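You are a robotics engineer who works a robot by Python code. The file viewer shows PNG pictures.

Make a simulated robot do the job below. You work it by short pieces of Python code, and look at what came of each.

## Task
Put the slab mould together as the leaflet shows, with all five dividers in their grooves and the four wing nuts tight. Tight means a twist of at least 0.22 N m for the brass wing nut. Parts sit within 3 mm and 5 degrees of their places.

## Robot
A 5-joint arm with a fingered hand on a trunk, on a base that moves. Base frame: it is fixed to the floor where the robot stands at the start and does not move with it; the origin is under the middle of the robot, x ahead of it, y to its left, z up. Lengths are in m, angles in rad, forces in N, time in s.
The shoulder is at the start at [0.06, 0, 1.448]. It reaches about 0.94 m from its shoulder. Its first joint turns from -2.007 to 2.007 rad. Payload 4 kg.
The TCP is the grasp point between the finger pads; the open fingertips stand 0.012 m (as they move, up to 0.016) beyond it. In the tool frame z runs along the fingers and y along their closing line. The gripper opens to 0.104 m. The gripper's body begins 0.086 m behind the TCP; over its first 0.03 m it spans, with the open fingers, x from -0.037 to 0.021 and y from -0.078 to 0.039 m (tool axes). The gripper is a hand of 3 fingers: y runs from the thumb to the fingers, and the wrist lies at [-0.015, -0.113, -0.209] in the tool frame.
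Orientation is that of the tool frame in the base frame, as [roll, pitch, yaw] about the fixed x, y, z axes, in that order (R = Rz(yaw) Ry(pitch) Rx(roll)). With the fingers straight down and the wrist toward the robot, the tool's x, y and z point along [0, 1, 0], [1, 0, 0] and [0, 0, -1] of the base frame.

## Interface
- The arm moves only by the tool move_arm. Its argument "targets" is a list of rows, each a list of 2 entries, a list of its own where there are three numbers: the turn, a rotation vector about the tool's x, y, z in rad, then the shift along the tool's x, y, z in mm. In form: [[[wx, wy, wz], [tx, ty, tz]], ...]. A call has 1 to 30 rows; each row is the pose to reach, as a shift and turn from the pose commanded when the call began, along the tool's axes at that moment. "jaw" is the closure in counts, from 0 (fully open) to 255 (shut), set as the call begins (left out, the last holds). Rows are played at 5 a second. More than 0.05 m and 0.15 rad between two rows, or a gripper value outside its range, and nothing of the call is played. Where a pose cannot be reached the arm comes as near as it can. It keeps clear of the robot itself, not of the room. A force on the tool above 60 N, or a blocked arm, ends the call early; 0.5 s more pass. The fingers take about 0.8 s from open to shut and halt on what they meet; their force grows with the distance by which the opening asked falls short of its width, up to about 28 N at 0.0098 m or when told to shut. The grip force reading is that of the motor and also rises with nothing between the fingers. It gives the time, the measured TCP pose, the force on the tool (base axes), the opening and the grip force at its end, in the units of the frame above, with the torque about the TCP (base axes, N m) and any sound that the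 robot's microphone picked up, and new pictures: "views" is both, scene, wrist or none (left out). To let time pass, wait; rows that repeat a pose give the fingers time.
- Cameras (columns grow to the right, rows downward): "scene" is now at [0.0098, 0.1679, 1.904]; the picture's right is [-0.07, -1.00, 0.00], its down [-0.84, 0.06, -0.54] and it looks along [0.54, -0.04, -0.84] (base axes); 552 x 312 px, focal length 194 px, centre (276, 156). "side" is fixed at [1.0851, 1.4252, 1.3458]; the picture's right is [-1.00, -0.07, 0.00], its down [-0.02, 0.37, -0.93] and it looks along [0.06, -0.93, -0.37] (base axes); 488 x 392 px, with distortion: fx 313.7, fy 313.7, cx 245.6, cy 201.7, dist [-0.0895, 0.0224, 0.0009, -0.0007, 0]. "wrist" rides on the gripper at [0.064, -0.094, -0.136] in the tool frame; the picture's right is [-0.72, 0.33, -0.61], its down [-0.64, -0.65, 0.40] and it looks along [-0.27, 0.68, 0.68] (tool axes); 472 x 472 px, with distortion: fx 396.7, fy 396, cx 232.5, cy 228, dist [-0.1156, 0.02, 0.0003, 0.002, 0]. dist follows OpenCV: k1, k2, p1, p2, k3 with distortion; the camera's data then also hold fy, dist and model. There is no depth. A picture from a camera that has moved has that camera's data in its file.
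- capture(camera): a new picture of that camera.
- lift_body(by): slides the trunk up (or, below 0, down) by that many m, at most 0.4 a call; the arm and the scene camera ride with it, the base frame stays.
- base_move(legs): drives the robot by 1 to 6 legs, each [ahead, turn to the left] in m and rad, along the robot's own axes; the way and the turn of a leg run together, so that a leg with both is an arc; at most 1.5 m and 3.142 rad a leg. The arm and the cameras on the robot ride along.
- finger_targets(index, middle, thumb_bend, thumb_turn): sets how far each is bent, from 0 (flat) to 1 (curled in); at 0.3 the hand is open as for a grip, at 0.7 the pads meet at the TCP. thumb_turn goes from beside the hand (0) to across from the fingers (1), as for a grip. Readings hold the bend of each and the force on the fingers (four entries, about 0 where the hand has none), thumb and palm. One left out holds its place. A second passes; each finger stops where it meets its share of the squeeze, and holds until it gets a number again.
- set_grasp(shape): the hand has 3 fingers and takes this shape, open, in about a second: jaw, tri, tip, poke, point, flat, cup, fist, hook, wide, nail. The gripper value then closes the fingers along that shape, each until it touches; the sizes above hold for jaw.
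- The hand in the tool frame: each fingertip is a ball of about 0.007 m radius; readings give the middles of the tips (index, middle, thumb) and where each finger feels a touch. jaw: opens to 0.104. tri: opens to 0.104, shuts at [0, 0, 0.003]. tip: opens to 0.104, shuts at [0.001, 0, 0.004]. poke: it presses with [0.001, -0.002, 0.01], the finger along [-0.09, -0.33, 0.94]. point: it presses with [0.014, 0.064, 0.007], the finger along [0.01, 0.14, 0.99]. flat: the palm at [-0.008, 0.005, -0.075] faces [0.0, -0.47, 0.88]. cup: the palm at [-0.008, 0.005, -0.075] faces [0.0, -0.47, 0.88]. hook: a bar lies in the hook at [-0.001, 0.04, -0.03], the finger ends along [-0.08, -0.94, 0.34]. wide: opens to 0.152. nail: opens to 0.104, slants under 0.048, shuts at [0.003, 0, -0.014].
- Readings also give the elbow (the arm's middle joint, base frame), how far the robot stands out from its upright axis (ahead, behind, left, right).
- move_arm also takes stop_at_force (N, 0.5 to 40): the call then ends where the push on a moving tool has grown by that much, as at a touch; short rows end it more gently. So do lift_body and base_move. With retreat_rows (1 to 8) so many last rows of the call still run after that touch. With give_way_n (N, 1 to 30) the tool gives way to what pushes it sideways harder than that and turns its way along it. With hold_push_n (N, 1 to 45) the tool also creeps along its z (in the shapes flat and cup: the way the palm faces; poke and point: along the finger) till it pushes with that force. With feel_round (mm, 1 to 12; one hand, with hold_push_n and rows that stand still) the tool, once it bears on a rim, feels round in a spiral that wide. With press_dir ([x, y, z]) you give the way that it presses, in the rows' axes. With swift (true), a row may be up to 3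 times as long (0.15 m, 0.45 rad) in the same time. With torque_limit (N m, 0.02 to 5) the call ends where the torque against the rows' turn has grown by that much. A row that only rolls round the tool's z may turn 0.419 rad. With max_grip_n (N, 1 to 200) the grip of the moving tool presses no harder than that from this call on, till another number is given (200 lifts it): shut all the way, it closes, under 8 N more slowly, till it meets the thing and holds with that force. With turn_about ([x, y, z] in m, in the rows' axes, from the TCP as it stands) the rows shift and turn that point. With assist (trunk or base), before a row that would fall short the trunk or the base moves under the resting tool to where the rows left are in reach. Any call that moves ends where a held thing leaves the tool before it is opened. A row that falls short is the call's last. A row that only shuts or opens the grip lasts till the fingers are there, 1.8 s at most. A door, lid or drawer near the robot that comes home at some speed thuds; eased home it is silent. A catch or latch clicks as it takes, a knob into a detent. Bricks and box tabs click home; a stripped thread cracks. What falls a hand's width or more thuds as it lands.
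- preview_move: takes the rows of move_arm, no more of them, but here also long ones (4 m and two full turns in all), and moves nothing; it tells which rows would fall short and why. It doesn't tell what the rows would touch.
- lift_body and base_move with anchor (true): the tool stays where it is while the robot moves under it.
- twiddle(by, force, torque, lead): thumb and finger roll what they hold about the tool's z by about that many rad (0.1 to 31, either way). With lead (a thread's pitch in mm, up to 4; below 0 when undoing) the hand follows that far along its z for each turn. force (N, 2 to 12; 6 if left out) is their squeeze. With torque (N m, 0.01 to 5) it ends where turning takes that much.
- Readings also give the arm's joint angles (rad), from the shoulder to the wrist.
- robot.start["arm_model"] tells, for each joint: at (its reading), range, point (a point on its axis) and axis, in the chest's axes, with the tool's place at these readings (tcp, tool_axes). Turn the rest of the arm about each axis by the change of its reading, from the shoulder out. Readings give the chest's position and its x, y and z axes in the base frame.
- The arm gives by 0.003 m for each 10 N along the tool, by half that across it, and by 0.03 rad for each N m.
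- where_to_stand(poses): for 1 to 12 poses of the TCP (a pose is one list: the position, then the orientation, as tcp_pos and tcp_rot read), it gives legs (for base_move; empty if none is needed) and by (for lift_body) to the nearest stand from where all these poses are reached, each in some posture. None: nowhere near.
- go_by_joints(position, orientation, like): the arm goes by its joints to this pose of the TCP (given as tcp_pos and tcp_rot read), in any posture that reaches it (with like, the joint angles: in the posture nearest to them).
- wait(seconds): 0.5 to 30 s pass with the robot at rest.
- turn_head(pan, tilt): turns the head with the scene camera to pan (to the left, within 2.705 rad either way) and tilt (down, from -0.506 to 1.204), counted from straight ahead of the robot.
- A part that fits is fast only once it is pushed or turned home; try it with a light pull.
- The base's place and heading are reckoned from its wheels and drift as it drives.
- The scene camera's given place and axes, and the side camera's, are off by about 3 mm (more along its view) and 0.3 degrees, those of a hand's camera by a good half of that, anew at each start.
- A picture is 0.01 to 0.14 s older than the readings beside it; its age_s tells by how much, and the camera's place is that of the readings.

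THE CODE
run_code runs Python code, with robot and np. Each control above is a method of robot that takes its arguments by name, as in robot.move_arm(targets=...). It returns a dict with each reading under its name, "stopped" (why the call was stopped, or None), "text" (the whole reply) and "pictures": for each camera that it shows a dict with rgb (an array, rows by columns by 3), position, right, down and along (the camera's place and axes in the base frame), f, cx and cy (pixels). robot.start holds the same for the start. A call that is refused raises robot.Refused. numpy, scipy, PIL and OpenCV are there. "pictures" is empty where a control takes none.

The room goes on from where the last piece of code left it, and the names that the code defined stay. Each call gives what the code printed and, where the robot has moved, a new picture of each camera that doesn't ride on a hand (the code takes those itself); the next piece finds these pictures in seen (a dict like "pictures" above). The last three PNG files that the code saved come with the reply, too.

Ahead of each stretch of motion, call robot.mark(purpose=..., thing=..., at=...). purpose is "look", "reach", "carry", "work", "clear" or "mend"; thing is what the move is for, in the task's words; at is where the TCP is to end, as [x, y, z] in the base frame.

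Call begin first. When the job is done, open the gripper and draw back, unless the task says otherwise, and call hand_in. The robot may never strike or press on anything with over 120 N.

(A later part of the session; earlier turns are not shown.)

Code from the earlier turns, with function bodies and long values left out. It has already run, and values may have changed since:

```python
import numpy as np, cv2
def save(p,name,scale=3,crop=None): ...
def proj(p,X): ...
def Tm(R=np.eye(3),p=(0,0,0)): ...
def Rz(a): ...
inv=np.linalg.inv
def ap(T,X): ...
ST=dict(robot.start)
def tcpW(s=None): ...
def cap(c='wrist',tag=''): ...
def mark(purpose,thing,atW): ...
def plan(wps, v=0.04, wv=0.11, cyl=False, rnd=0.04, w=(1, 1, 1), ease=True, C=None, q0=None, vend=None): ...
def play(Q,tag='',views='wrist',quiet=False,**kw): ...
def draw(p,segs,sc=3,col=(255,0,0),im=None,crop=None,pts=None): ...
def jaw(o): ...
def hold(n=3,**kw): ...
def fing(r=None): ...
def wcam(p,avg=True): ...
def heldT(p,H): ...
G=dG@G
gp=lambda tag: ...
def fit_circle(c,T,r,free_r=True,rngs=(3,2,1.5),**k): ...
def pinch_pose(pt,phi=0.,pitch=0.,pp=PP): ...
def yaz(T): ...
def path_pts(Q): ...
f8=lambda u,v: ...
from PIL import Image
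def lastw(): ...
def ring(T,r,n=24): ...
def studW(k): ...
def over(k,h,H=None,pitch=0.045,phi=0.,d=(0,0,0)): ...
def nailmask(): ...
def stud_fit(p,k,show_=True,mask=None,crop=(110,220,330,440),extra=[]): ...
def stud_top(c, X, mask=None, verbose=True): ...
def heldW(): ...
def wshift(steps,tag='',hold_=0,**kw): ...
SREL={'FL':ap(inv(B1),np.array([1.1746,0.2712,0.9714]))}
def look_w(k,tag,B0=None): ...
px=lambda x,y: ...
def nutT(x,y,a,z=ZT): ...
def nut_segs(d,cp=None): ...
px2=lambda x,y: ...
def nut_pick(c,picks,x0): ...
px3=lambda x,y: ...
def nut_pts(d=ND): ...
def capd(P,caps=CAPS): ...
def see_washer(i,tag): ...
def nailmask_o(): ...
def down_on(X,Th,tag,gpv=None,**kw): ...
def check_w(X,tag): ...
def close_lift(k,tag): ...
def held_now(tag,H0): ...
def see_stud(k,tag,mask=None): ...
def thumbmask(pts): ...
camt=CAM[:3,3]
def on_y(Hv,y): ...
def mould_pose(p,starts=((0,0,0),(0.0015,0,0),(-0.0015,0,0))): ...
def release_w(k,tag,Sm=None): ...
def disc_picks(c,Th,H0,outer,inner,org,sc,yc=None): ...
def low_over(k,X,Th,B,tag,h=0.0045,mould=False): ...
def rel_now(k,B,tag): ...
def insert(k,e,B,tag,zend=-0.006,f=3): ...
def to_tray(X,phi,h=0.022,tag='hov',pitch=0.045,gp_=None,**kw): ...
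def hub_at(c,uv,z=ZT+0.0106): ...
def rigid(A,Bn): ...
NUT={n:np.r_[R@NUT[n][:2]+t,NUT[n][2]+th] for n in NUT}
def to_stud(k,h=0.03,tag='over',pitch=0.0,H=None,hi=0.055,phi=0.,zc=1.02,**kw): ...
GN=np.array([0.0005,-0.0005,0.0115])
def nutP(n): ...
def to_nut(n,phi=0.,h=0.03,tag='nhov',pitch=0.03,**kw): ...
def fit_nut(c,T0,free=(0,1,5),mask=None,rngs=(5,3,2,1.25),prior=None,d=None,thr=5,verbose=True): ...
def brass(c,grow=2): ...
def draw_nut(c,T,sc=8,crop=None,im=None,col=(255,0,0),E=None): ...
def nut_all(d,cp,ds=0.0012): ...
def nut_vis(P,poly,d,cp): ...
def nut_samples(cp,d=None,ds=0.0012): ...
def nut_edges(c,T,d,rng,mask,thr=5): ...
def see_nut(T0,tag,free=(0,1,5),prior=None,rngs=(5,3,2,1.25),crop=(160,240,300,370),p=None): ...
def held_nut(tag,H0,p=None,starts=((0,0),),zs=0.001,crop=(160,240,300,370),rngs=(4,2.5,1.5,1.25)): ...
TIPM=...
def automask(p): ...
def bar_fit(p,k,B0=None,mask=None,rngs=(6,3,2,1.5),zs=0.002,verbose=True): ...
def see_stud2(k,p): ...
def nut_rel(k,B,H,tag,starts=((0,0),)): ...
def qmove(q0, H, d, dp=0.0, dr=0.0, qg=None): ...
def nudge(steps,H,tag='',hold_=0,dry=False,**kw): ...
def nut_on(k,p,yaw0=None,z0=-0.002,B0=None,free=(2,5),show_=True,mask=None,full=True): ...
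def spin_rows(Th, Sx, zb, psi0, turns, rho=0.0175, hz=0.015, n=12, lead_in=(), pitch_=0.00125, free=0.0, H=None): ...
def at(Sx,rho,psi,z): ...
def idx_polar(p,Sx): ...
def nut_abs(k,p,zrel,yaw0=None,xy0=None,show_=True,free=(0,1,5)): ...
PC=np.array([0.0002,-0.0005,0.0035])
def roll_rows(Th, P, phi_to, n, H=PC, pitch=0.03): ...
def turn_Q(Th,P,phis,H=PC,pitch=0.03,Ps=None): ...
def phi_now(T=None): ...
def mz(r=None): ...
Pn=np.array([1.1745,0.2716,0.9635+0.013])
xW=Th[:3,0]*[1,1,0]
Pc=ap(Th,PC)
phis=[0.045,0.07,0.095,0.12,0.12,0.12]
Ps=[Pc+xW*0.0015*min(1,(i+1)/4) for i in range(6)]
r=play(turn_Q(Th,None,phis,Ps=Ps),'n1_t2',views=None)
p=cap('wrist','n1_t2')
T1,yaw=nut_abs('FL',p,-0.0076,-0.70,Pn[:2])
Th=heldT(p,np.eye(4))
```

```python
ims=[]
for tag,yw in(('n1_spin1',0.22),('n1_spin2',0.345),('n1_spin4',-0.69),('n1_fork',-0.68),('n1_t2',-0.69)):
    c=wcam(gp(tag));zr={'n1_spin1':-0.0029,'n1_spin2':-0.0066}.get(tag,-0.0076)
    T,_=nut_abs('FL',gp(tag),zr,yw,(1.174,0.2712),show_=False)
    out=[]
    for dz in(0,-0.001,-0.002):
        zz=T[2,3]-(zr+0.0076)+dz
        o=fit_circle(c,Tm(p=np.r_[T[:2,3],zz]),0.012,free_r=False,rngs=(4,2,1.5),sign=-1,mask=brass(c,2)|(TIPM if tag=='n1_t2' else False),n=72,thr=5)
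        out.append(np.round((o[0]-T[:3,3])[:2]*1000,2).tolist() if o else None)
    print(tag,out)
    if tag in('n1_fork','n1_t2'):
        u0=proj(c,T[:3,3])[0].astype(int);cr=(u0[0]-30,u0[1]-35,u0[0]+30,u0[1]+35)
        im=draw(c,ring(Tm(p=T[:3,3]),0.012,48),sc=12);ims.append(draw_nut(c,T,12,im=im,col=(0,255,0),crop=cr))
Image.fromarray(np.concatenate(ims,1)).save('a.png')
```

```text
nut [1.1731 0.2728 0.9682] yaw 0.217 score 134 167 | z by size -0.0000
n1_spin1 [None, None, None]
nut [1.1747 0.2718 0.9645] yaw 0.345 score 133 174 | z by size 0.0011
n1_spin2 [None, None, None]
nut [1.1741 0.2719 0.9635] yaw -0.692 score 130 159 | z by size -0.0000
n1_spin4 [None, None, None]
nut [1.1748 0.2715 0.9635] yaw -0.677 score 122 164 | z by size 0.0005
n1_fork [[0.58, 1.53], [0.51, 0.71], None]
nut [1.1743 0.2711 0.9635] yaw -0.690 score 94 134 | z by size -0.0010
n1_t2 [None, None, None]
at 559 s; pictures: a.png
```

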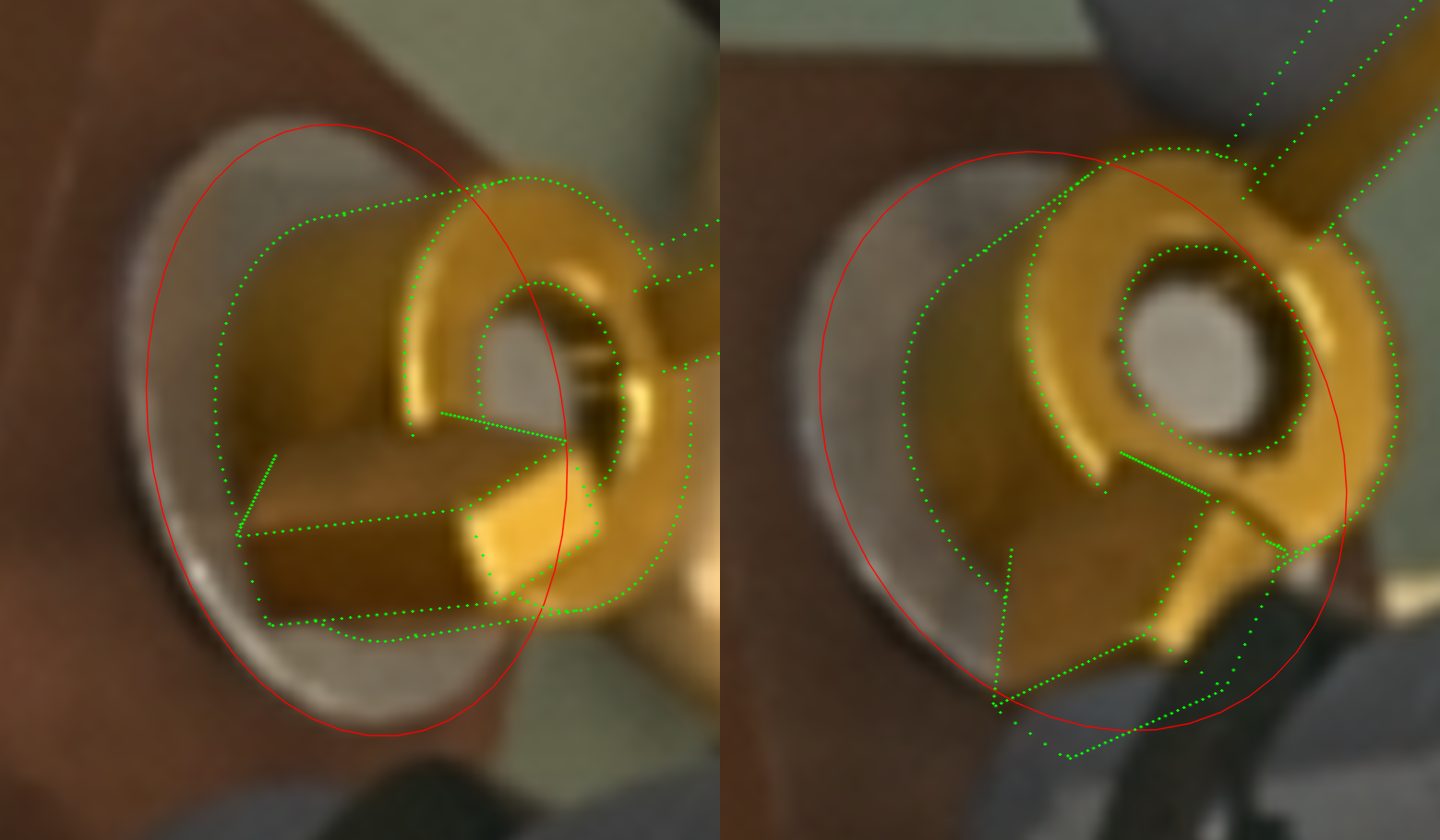

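```python
def unwind(Th,Pn,phi0,phi1,tag,phi_end=0.):
    Pc=ap(Th,PC);n=max(2,int(np.ceil(abs(phi1-phi0)/0.075)))
    phis=list(np.linspace(phi0,phi1,n+1)[1:]);Ps=[Pc+(Pn-Pc)*(i+1)/n for i in range(n)]
    for dz,f in((0.008,0),(0.02,0.2),(0.032,0.4)): phis.append(phi1+np.clip((phi_end-phi1)*f,-.14,.14));Ps.append(Pn+[0,0,dz])
    mark('clear','wing nut',Ps[-1])
    return play(turn_Q(Th,None,phis,Ps=Ps),tag,views=None)
r=unwind(Th,T1[:3,3]+[0,0,0.013],0.12,-0.2,'n1_off');fing(r)
p=cap('wrist','n1_off');T1,yaw=nut_abs('FL',p,-0.0076,-0.70,Pn[:2]);NY={'FL':yaw}
M1,_,_=mould_pose(p)
```

```text
t 562.0 stop None | tcpW [1.174  0.27   1.0112] y [ 0.9407 -0.3378  0.0294] z [-0.0113 -0.1179 -0.993 ] | F [0.4786 0.1758 0.2   ] M [0.0167 0.0228 0.04  ] open 0.0199 grip 0.0 | q [ 0.202  0.689  1.843 -0.075 -0.182] base [ 0.586   0.5631 -0.2874] chest z 1.2481
   >> ["joints allow a turn about the tool's z of: [0.0, 0.0]"]
bend [0.63, 0.93, 0.62, 1.0] ff [0.0, 0.0, 0.0, 0.1, 0.0, 0.1] tips [[0.0001, 0.0142, 0.0038], [-0.0078, -0.0028, -0.0465], [-0.0001, -0.0168, 0.0032]] touch None
nut [1.1737 0.2732 0.9635] yaw -0.682 score 126 153 | z by size -0.0008
mould: n [117, 135, 0, 0, 4] score 187 med 0.17 moved [-0.0014  0.0008  0.0002] [-0.0009 -0.0057 -0.001 ]
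at 562 s; pictures: scene, side, a.png
```

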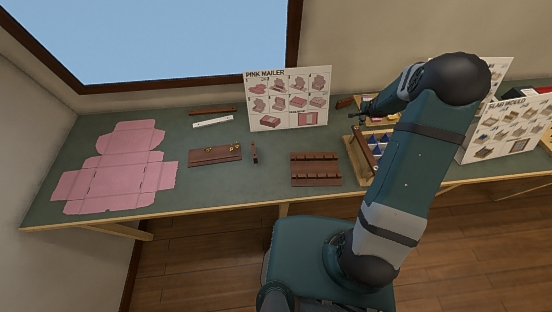

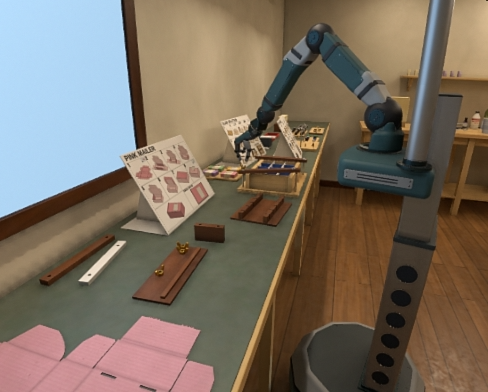

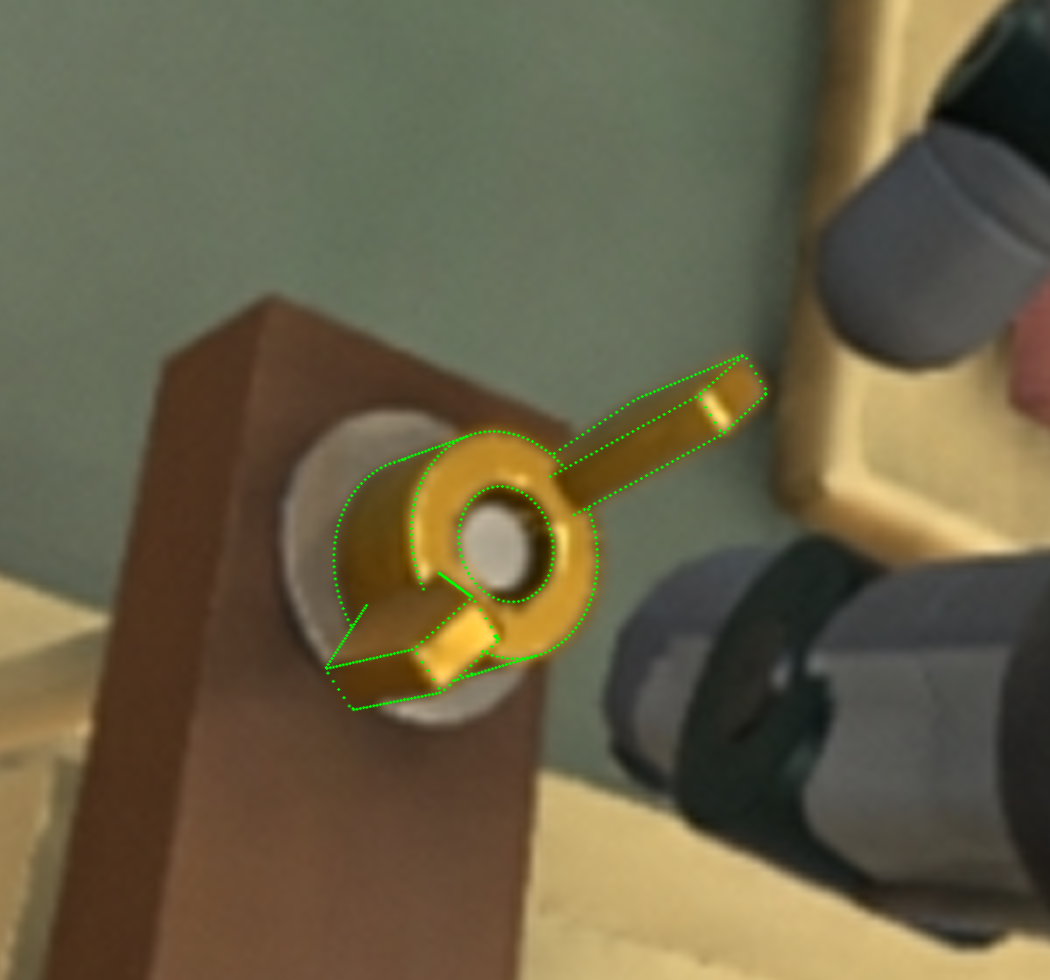

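```python
NUT[2]=np.array([1.1945,1.002,1.51])
def to_nut(n,phi=0.,h=0.03,tag='nhov',pitch=0.018,X=None,**kw):
    X=nutP(n) if X is None else X;gp_=GN
    T0=tcpW();P0=ap(T0,gp_);near=P0[0]<1.0;right=P0[1]<0.1;zc=1.015;ph0=phi_now()
    wps=[pinch_pose((P0[0]+(0.025 if near else -0.01),P0[1]+0.03,zc),ph0*.6,0.01,gp_)]
    if right and near: wps+=[pinch_pose((1.0,0.25,zc+.005),0,0.01,gp_)]
    wps+=[pinch_pose((1.05 if near else 1.15,0.45,zc+.003),phi*.2,pitch,gp_),pinch_pose((X[0]-0.03,0.77,0.985),phi*0.8,pitch,gp_),pinch_pose(X+[0,0,h+0.045],phi,pitch,gp_),pinch_pose(X+[0,0,h],phi,pitch,gp_)]
    Q=plan(wps,v=0.042,rnd=0.06);P=path_pts(Q);print(len(Q),'z over block',P[(P[:,1]>0.68)&(P[:,1]<0.84)][:,2].min())
    return play(Q,tag,**kw)
def find_nut(n,tag,show_=True):
    p=cap('wrist',tag);c=wcam(p);mk=~brass(c,1);best=None
    for da in(-.15,0,.15):
        for dx,dy in((0,0),(.003,0),(-.003,0),(0,.003),(0,-.003)):
            o=fit_nut(c,nutT(NUT[n][0]+dx,NUT[n][1]+dy,NUT[n][2]+da),mask=mk,rngs=(4,2,1.25),verbose=False)
            if best is None or o[1]>best[1]: best=o
    T=best[0];Tz=fit_nut(c,T,free=(0,1,2,5),mask=mk,rngs=(1.5,1.25),verbose=False)[0];Th=heldT(p,np.eye(4));yaw=np.arctan2(T[1,0],T[0,0])
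    print('nut',T[:3,3],'yaw %.3f'%yaw,'rel %.3f'%(yaw-yaz(Th)),'score',best[1],len(best[2]),'in tool',ap(inv(Th),T[:3,3]),'by size',ap(inv(Th),Tz[:3,3]))
    if show_: Image.fromarray(draw_nut(c,T,6,crop=(130,230,310,410))).save('a.png')
    NUT[n]=np.r_[T[:2,3],yaw];return T,Tz,Th
mark('reach','wing nut',pinch_pose(nutP(2),0,0.018,GN)[:3,3])
r=to_nut(2,tag='n2_hov',views=None,jaw=jaw(0.032));fing(r)
T2,Tz,Th=find_nut(2,'n2_hov')
```

```text
23 z over block 0.9879636777018582
t 567.5 stop None | tcpW [1.1915 1.0011 0.9069] y [0.78   0.6254 0.0206] z [ 0.0173  0.0113 -0.9998] | F [-0.698  -0.7161  0.7   ] M [ 0.0266  0.0244 -0.01  ] open 0.0332 grip 0.0 | q [-0.96   1.166  1.222  0.087 -0.003] base [ 0.586   0.5631 -0.2874] chest z 1.2481
   >> ["joints allow a turn about the tool's z of: [0.0, 0.0]"]
bend [0.58, 0.93, 0.58, 1.0] ff [0.1, 0.1, 0.0, 0.0, 0.1, 0.1] tips [[-0.001, 0.0232, 0.0041], [-0.0078, -0.0028, -0.0465], [0.0001, -0.0245, 0.0033]] touch None
nut [1.1969 1.0021 0.8674] yaw 1.511 rel 0.835 score 114 120 in tool [-0.0024  0.0027  0.0402] by size [-0.0023  0.0025  0.0398]
at 568 s; pictures: scene, side, a.png
```

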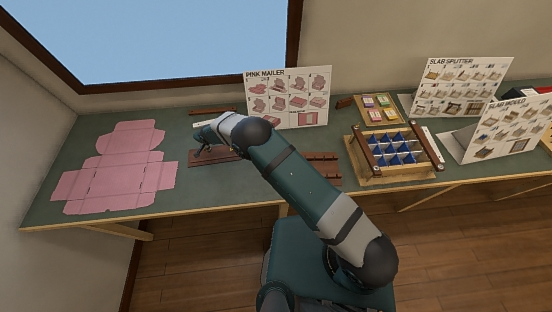

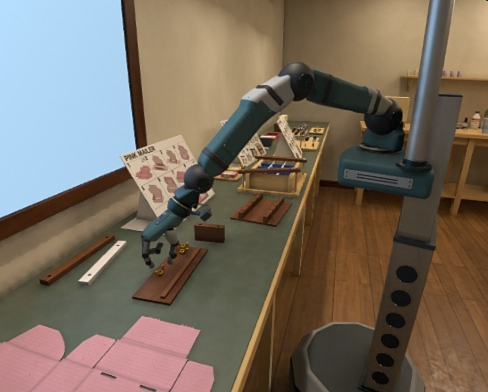

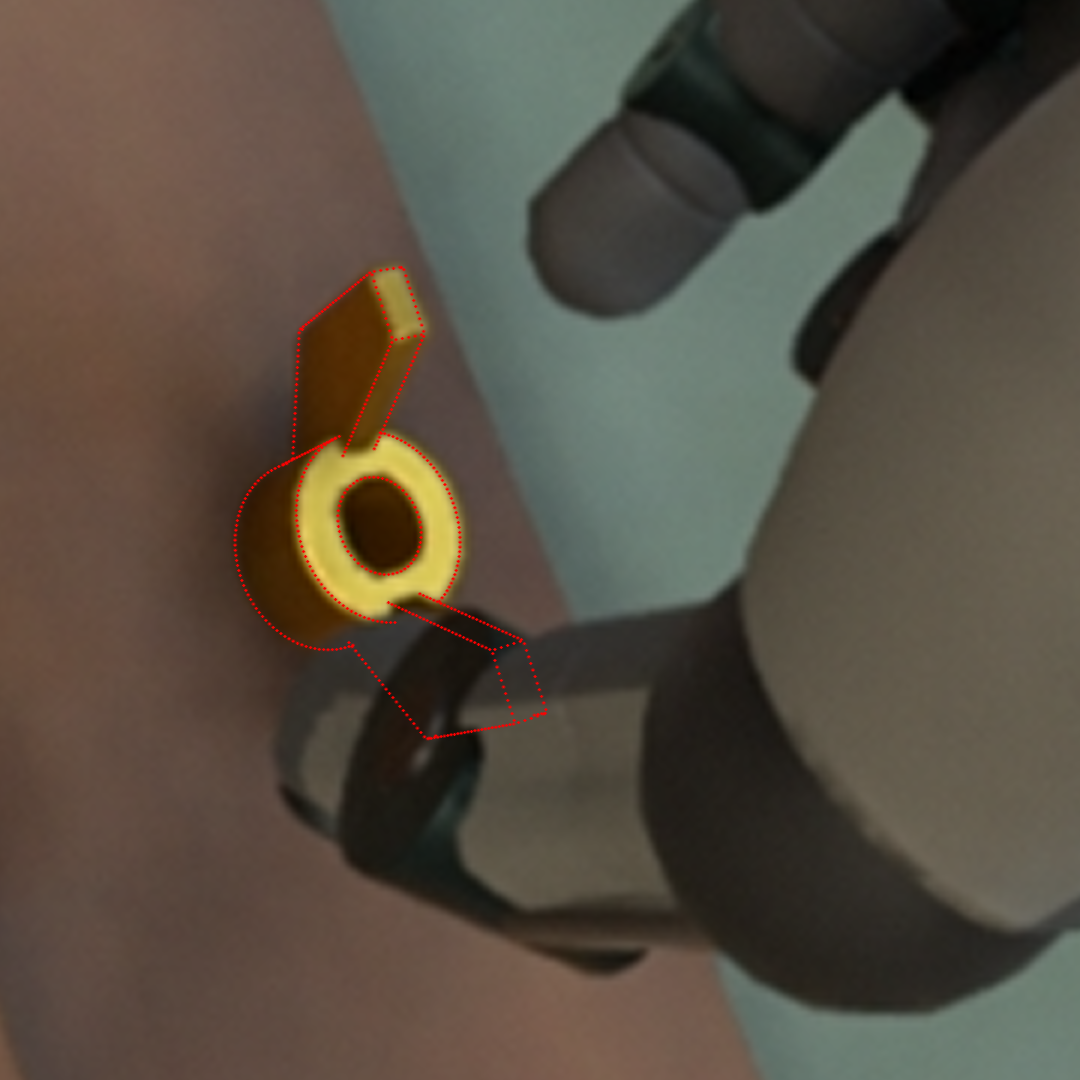

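```python
r=down_on((T2[:3,3]+Tz[:3,3])/2,Th,'n2_down',gpv=np.array([0.0002,-0.0008,0.0124]))
T2,Tz,Th=find_nut(2,'n2_down')
hN=ap(inv(Th),Tz[:3,3])
if abs(hN[0])<0.0016 and abs(hN[1]+0.0008)<0.003 and hN[2]<0.0136:
    r=hold(5,tag='n2_grip',jaw=255,max_grip_n=8,views=None);fing(r)
    H2,Th=held_nut('n2_grip',inv(Th)@T2,starts=[(0,0),(.12,0),(-.12,0)])
```

```text
d [ 0.0047  0.0004 -0.0275]
t 568.6 stop None | tcpW [1.1987 1.0031 0.8798] y [0.78   0.6255 0.0206] z [ 0.0186  0.0098 -0.9998] | F [ 0.0398 -0.9047  0.9   ] M [-0.0145  0.0281 -0.02  ] open 0.033 grip 0.0 | q [-0.956  1.248  1.141  0.087 -0.007] base [ 0.586   0.5631 -0.2874] chest z 1.2481
   >> ["joints allow a turn about the tool's z of: [0.0, 0.0]"]
bend [0.58, 0.93, 0.58, 1.0] ff [0.1, 0.0, 0.0, 0.1, 0.3, 0.0] tips [[-0.001, 0.0232, 0.0041], [-0.0078, -0.0028, -0.0465], [0.0001, -0.0245, 0.0033]] touch None
nut [1.1956 1.0024 0.8674] yaw 1.506 rel 0.832 score 110 135 in tool [ 0.0012 -0.0037  0.0132] by size [ 0.0008 -0.003   0.0142]
at 569 s; pictures: scene, side, a.png
```

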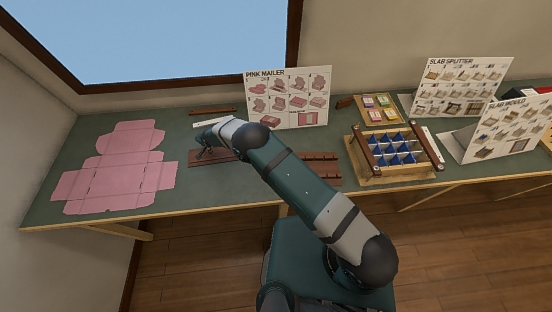

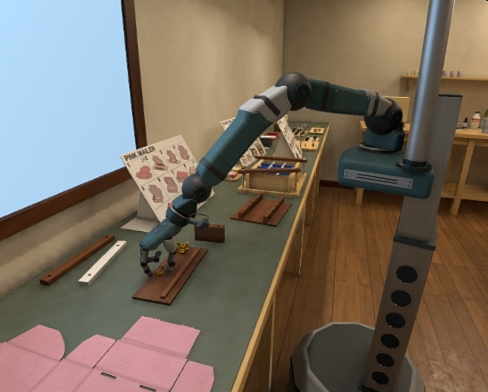

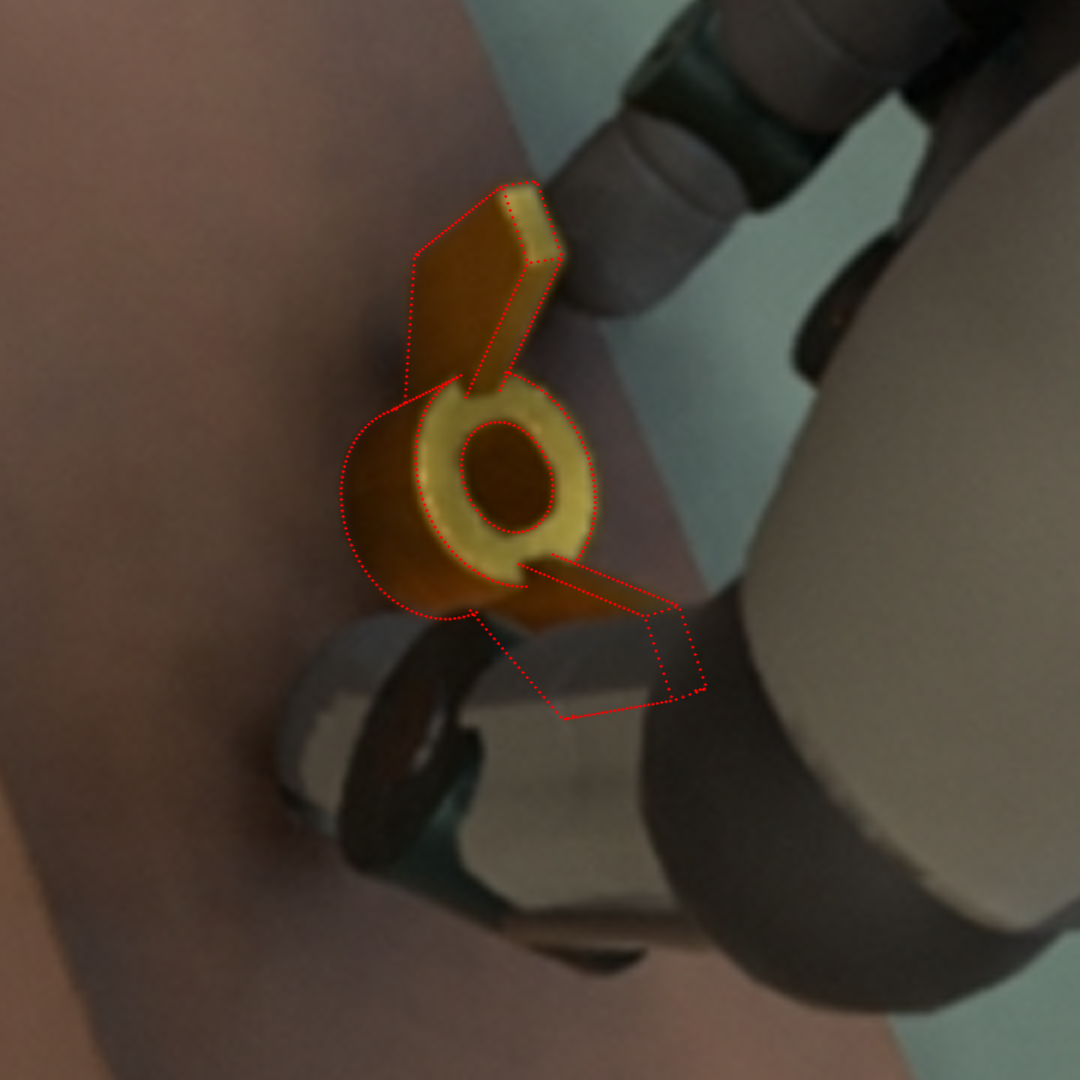

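```python
r=hold(5,tag='n2_grip',jaw=255,max_grip_n=8,views=None);fing(r)
H2,Th=held_nut('n2_grip',inv(Th)@T2,starts=[(0,0),(.12,0),(-.12,0)])
if r.get('touch') and 0.006<r['opening']<0.014 and abs(H2[0,2])<0.1 and abs(H2[1,2])<0.1:
    mark('carry','wing nut',over('FR',0,GN)[:3,3])
    r=wshift([((0,0,0.004),1),((0,0,0.012),1),((0,0,0.024),1)],'n2_lift',views=None);fing(r)
    H2,Th=held_nut('n2_lift',H2,starts=[(0,0),(0,.12),(0,-.12)])
```

```text
t 571.1 stop None | tcpW [1.1988 1.0028 0.8798] y [0.78   0.6255 0.0186] z [ 0.0183  0.0069 -0.9998] | F [-0.5774 -0.1912  0.6   ] M [-0.0182 -0.013   0.03  ] open 0.0131 grip 6.0 | q [-0.956  1.248  1.141  0.086 -0.007] base [ 0.586   0.5631 -0.2874] chest z 1.2481
   >> ['mean force: [-0.07, -0.22, 0.58]', 'touch: [[0.0013, 0.0066, 0.0039], -, [0.0007, -0.0084, 0.0029]]', "joints allow a turn about the tool's z of: [0.0, 0.0]"]
bend [0.65, 1.0, 0.65, 1.0] ff [4.9, 0.0, 0.1, 0.1, 5.1, 0.0] tips [[0.0003, 0.0121, 0.0035], [-0.0083, -0.0024, -0.0568], [0.0, -0.0153, 0.0031]] touch [[0.0013, 0.0066, 0.0039], None, [0.0007, -0.0084, 0.0029]]
score 68 79 in tool [ 0.0012 -0.0023  0.0125] axis [-0.0105  0.0199 -0.9998] wing [0.8559 0.5172 0.0013] axisW [ 0.0025 -0.0039  1.    ] yc -0.0015999999999999999
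t 572.2 stop None | tcpW [1.1972 1.0023 0.904 ] y [0.78   0.6255 0.0176] z [ 0.0162  0.0079 -0.9998] | F [ 0.1514  0.3272 -0.2   ] M [ 0.0275 -0.0463 -0.01  ] open 0.0119 grip 8.5 | q [-0.956  1.19   1.183  0.103 -0.007] base [ 0.586   0.5631 -0.2874] chest z 1.2481
   >> ['touch: [[0.0013, 0.0079, 0.0047], -, [0.0, -0.009, 0.003]]', "joints allow a turn about the tool's z of: [0.0, 0.0]"]
bend [0.65, 1.0, 0.65, 1.0] ff [6.6, 0.0, 0.0, 0.0, 6.6, 0.1] tips [[0.0003, 0.0121, 0.0035], [-0.0076, -0.0015, -0.0587], [0.0008, -0.0137, 0.0031]] touch [[0.0013, 0.0079, 0.0047], None, [0.0, -0.009, 0.003]]
score 59 77 in tool [ 0.0013 -0.0021  0.0128] axis [-0.0297  0.0101 -0.9996] wing [ 0.8642  0.5026 -0.0207] axisW [ 0.0087 -0.026   0.9996] yc -0.0008000000000000004
at 572 s; pictures: scene, side, a.png
```

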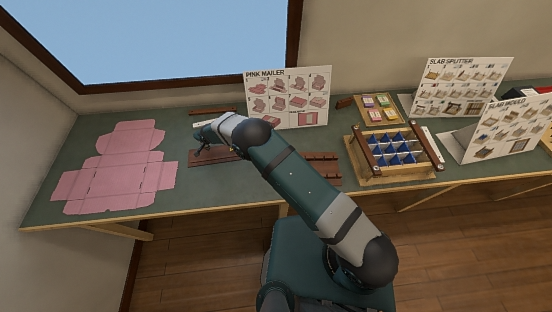

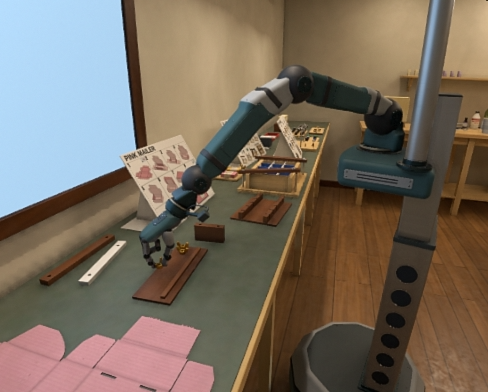

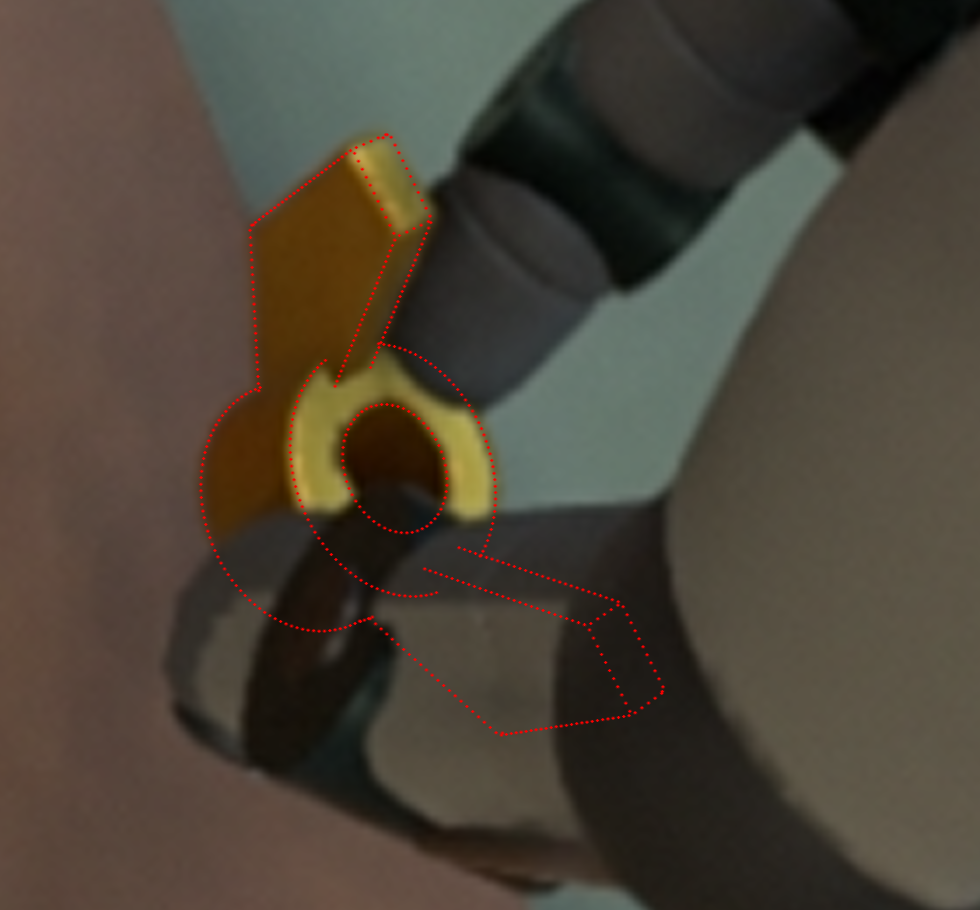

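```python
HW=H2[:3,3].copy()
r=to_stud('FR',h=0.027,tag='n2_over',pitch=0.025,phi=-0.01,H=HW,hi=0.045,zc=1.02,views=None);fing(r)
H2,Th=held_nut('n2_over',H2,starts=[(0,0),(0,.12),(0,-.12)],crop=(120,240,300,390));Image.open('a.png').save('b.png')
B,X=see_stud2('FR',lastw());print('nut-stud',ap(Th,H2[:3,3])-X)
```

```text
31 z over block 1.0103971789422672 J4 0.9351916989641783 2.1690235685568364
t 578.7 stop None | tcpW [ 1.1644 -0.0193  1.0116] y [ 0.6748 -0.7377  0.0216] z [ 0.0072 -0.0227 -0.9997] | F [ 0.6172 -0.7134 -0.4   ] M [-0.0213  0.0068  0.01  ] open 0.0112 grip 7.8 | q [ 0.555  1.127  0.956  0.391 -0.016] base [ 0.586   0.5631 -0.2874] chest z 1.2481
   >> ['touch: [[0.0022, 0.0081, 0.0038], -, [0.0, -0.008, 0.0028]]', "joints allow a turn about the tool's z of: [0.0, 0.0]"]
bend [0.66, 1.0, 0.65, 1.0] ff [6.7, 0.0, 0.0, 0.1, 6.7, 0.1] tips [[0.0003, 0.0121, 0.0035], [-0.0076, -0.0015, -0.0587], [0.0008, -0.0137, 0.0031]] touch [[0.0022, 0.0081, 0.0038], None, [0.0, -0.008, 0.0028]]
score 67 85 in tool [ 0.0021 -0.0023  0.0119] axis [-0.0219  0.028  -0.9994] wing [ 0.8895  0.4569 -0.0067] axisW [-0.0041 -0.0126  0.9999] yc -0.0008000000000000004
n [174] median |res| 0.09 px x=-0.0009(0.0001) y=-0.0004(0.0002) z=-0.0003(0.0003) rz=-0.0067(0.0010)
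bar-based [ 1.1675 -0.0163  0.9706] washer [ 1.1673 -0.0165  0.9626] 0.012034022805900617
disc [ 1.1673 -0.0167  0.9706] 4.76578319620188e-05 21
disc [ 1.1673 -0.0167  0.9706] 4.701801281008179e-05 21
nut-stud [-0.0026  0.0006  0.0296]
at 579 s; pictures: scene, side, b.png, a.png
```

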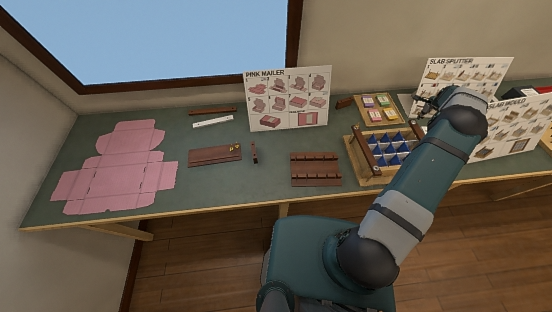

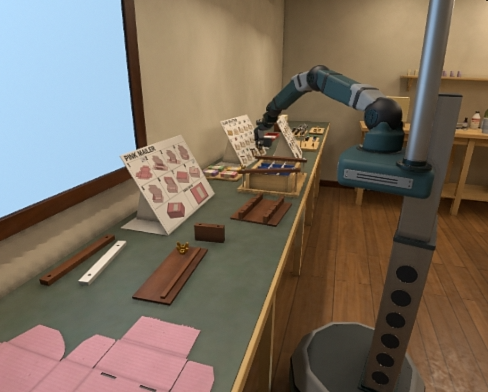

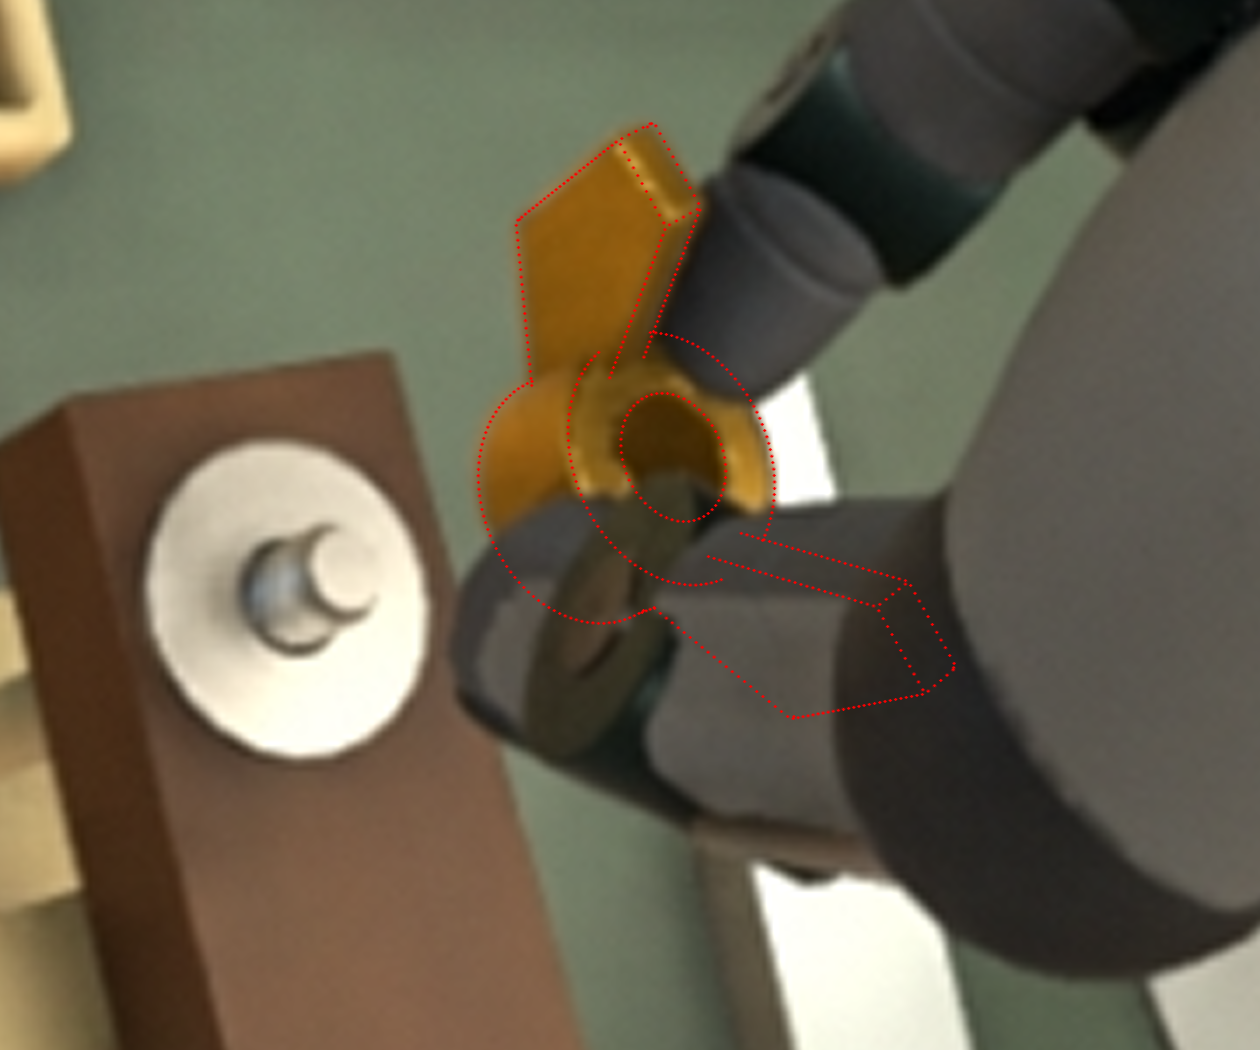

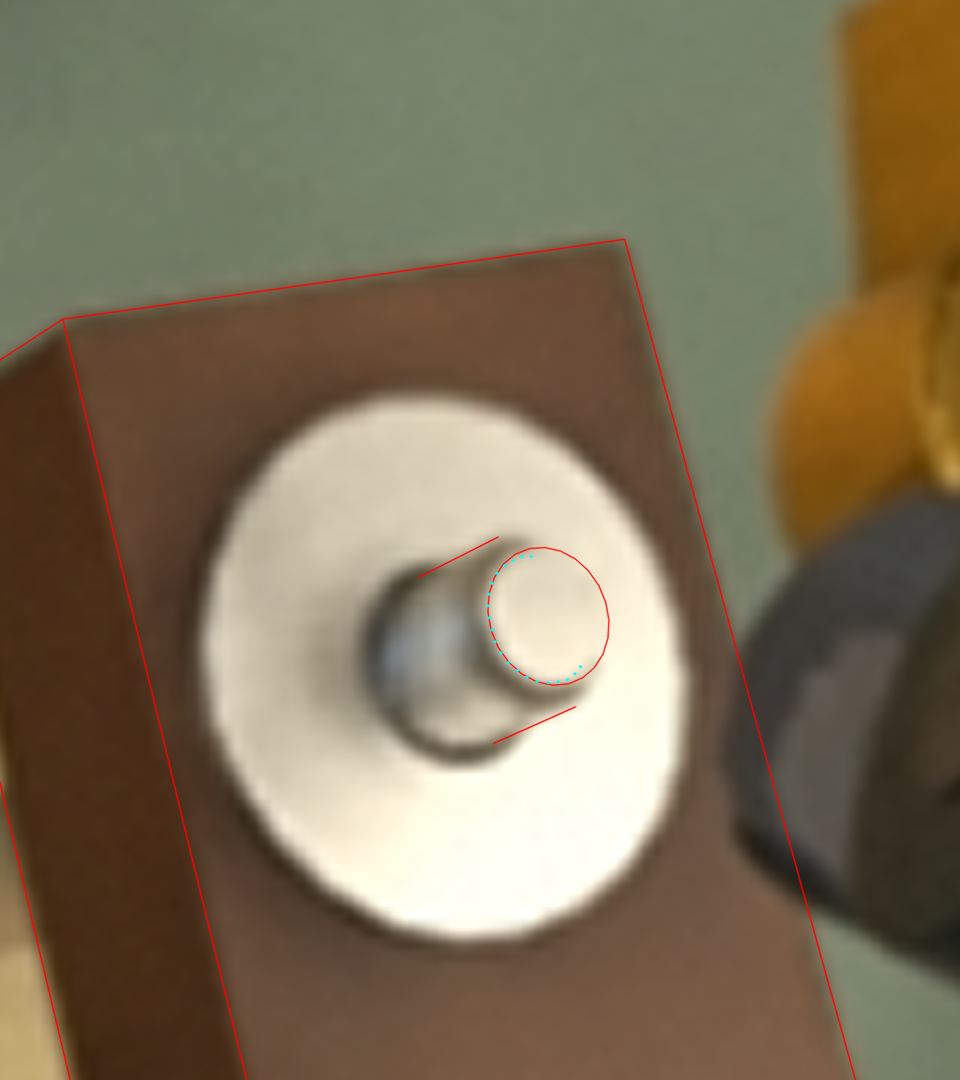

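```python
SREL['FR']=ap(inv(B),X)
def nut_pt(H,p=None):
    tp=np.array((p or lastw())['st']['fingertips']);yc=(tp[0,1]+tp[2,1])/2;a=on_y(H[:3,3],yc-0.0008);b=camt+(H[:3,3]-camt)*(0.0128-camt[2])/(H[2,3]-camt[2]);return (a+b+H[:3,3])/3
def nut_low(k,X,Th,H,B,tag):
    d=X+[0,0,0.003]-ap(Th,nut_pt(H));print(d)
    r=wshift([(d*[0.7,0.7,0.4],1),(d*[1,1,0.72],1),(d*[1,1,0.92],1),(d,1)],tag,hold_=1,views=None);fing(r)
    e,H,Th,Sx=nut_rel(k,B,H,tag);e=ap(Th,nut_pt(H))-Sx;print('e',e);return e,H,Th,Sx
e,H2,Th,Sx=nut_low('FR',X,Th,H2,B,'n2_low')
```

```text
[ 0.0025 -0.     -0.0259]
t 579.9 stop None | tcpW [ 1.1671 -0.0192  0.9864] y [ 0.6762 -0.7363  0.0246] z [ 0.01   -0.0242 -0.9997] | F [ 0.6852 -0.5004 -0.1   ] M [-0.0015  0.0099  0.01  ] open 0.0122 grip 8.2 | q [ 0.552  1.182  0.929  0.363 -0.014] base [ 0.586   0.5631 -0.2874] chest z 1.2481
   >> ['touch: [[0.0015, 0.0084, 0.0042], -, [0.0004, -0.0078, 0.0026]]', "joints allow a turn about the tool's z of: [0.0, 0.0]"]
bend [0.66, 1.0, 0.65, 1.0] ff [6.6, 0.0, 0.0, 0.0, 6.6, 0.0] tips [[0.0003, 0.0121, 0.0035], [-0.0076, -0.0015, -0.0587], [0.0026, -0.0144, 0.0032]] touch [[0.0015, 0.0084, 0.0042], None, [0.0004, -0.0078, 0.0026]]
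score 55 83 in tool [ 0.0025 -0.0021  0.013 ] axis [-0.0419  0.0575 -0.9975] wing [ 0.8523  0.5229 -0.0057] axisW [-0.0018 -0.0469  0.9989] yc -0.00115
n [163] median |res| 0.12 px x=-0.0002(0.0001) y=-0.0003(0.0002) z=0.0008(0.0003) rz=-0.0004(0.0012)
nut-stud [0.0007 0.0007 0.0025]
e [0.0007 0.0007 0.0025]
at 580 s; pictures: scene, side, a.png
```

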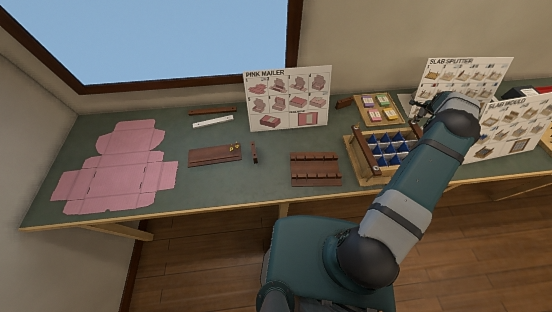

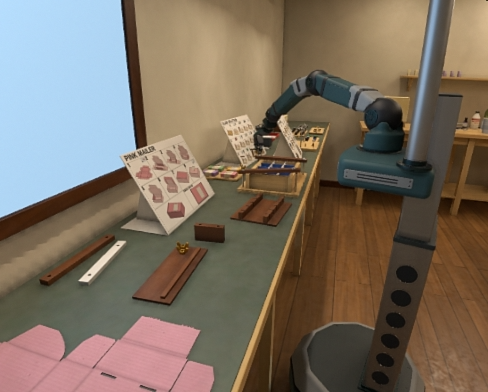

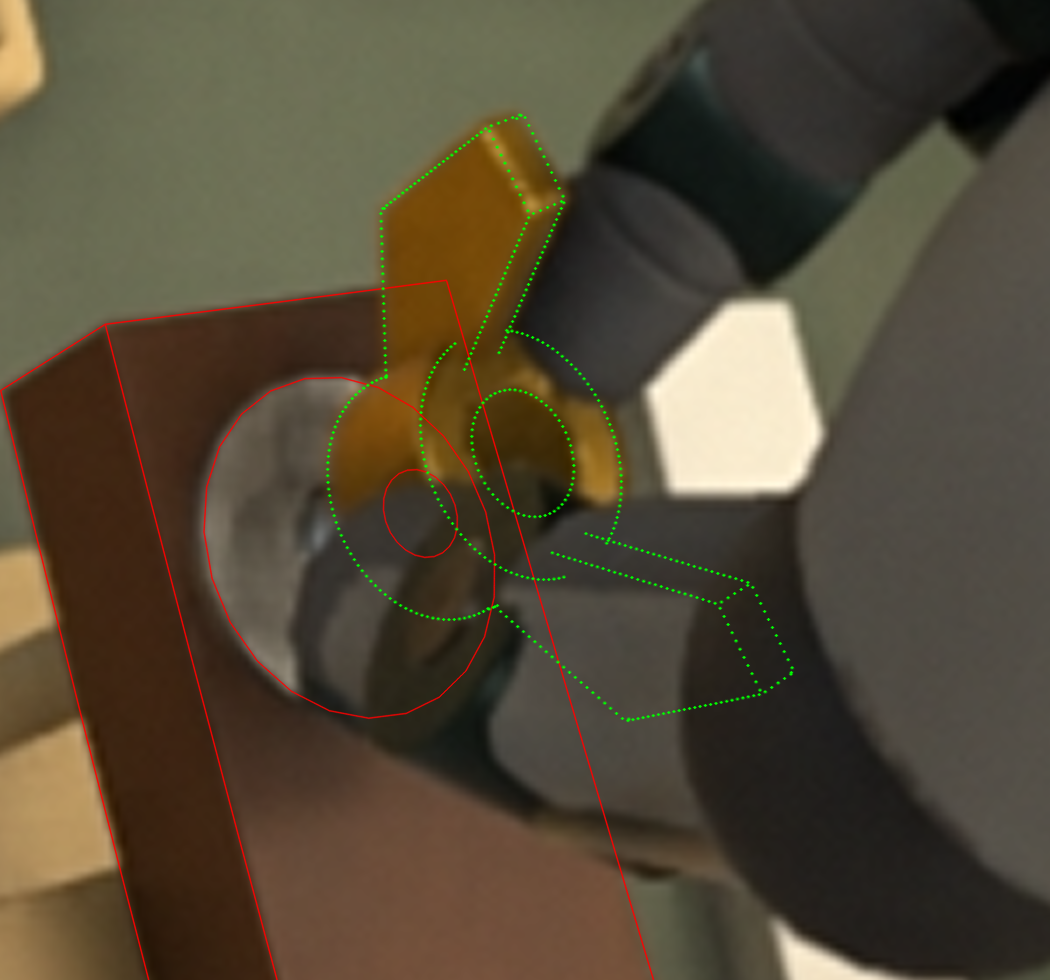

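```python
def nut_seat(k,e,H,B,tag,dp=0.,dr=0.):
    cxy=-np.array([e[0],e[1],0])*0.9
    r=nudge([(cxy+[0,0,-0.0008],1,dp,dr),(cxy+[0,0,-e[2]-0.0055],4,dp,dr)],H[:3,3],tag,hold_=1,views=None,stop_at_force=3);fing(r)
    return nut_rel(k,B,H,tag,starts=[(0,0),(0,.1),(0,-.1)])
e,H2,Th,Sx=nut_seat('FR',e,H2,B,'n2_on',dp=0.012,dr=-0.015)
```

```text
t 581.5 stop stopped in row 6: the force on the tool changed by as much as was asked; the commanded pose now lies on the row's line, as far along as the tool got | tcpW [ 1.1671 -0.018   0.9824] y [ 0.682  -0.7302  0.0406] z [ 0.0167 -0.0399 -0.9991] | F [-0.7533  0.2874  1.5   ] M [ 0.0395  0.0062 -0.01  ] open 0.0106 grip 8.4 | q [ 0.552  1.178  0.955  0.323 -0.024] base [ 0.586   0.5631 -0.2874] chest z 1.248
   >> ['touch: [[0.0021, 0.0074, 0.0039], -, [0.0014, -0.0097, 0.003]]', "joints allow a turn about the tool's z of: [0.0, 0.0]", "stopped in row 6: the force on the tool changed by as much as was asked; the commanded pose now lies on the row's line, as far along as the tool got"]
bend [0.66, 1.0, 0.66, 1.0] ff [6.6, 0.0, 0.0, 0.1, 6.9, 0.1] tips [[0.0019, 0.0108, 0.0043], [-0.0076, -0.0015, -0.0587], [0.0026, -0.0144, 0.0032]] touch [[0.0021, 0.0074, 0.0039], None, [0.0014, -0.0097, 0.003]]
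score 64 80 in tool [ 0.0022 -0.0032  0.0125] axis [-0.0456  0.1384 -0.9894] wing [0.8781 0.4777 0.0263] axisW [ 0.0448 -0.0931  0.9946] yc -0.0017999999999999995
n [155] median |res| 0.17 px x=-0.0002(0.0001) y=0.0003(0.0002) z=-0.0001(0.0003) rz=0.0000(0.0013)
nut-stud [-0.0005  0.0014 -0.001 ]
at 582 s; pictures: scene, side, a.png
```

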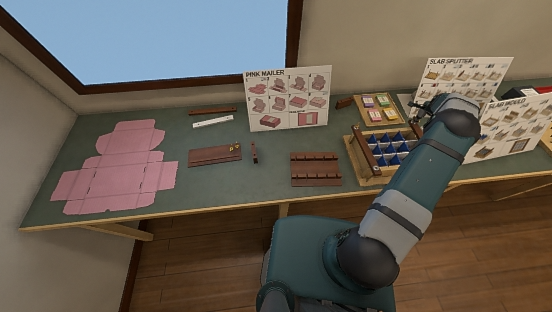

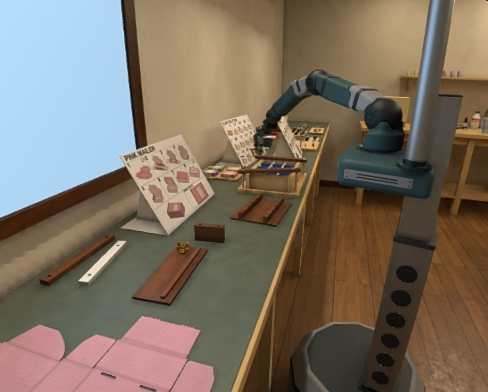

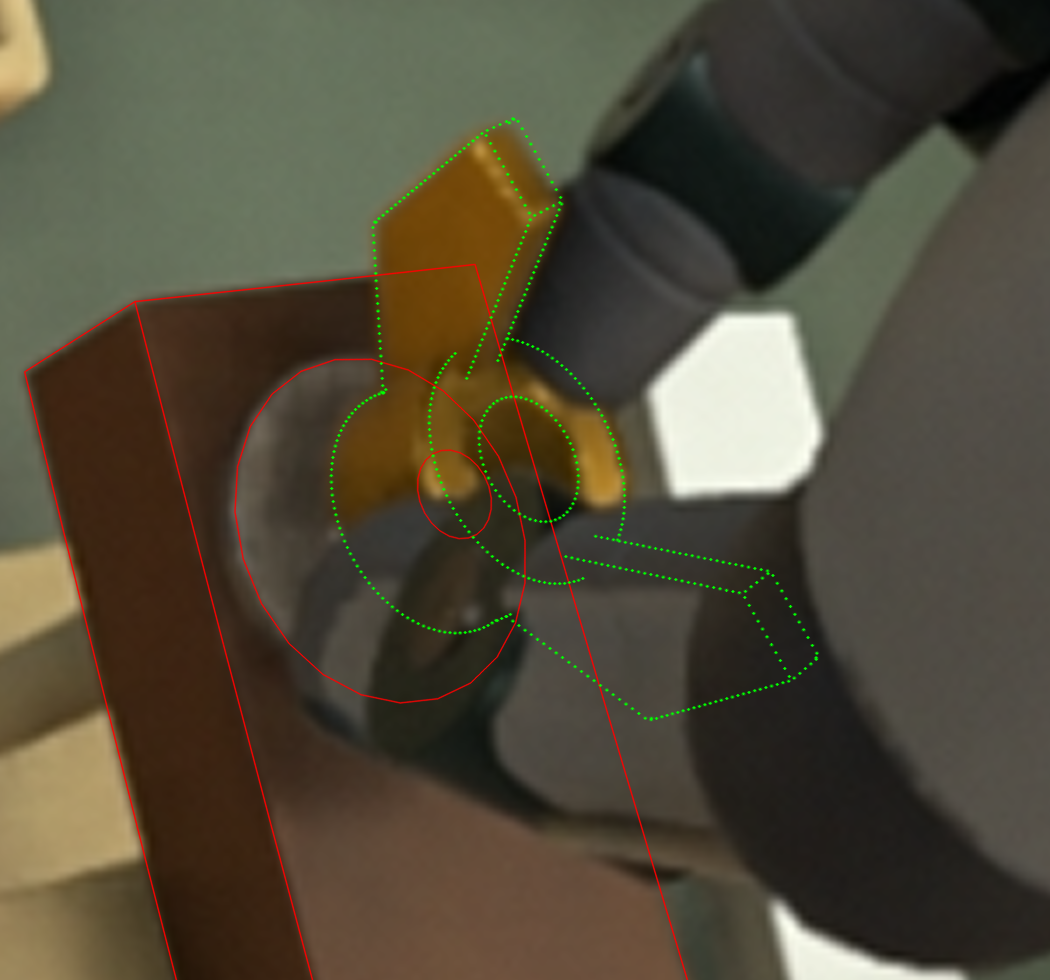

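```python
p=lastw();c=wcam(p)
for z0 in(-0.0005,-0.0018):
  for yw in(0.2,0.3):
    o=fit_nut(c,Tm(Rz(yw),Sx+[0,0,z0]),free=(0,1,5),mask=~brass(c,1),rngs=(3,2,1.25),verbose=False);print(z0,o[0][:3,3]-Sx,np.arctan2(o[0][1,0],o[0][0,0]),o[1],len(o[2]))
Image.fromarray(draw_nut(c,o[0],10,crop=(175,245,250,335))).save('a.png');save(c,'b.png',10,crop=(175,245,250,335))
```

```text
-0.0005 [-0.0004  0.0015 -0.0005] 0.22444782086639753 54 77
-0.0005 [-0.0004  0.0015 -0.0005] 0.22453822239106466 54 77
-0.0018 [-0.0001  0.0004 -0.0018] 0.21658230573112 57 79
-0.0018 [-0.0001  0.0004 -0.0018] 0.21670909674243283 58 79
at 582 s; pictures: a.png, b.png
```

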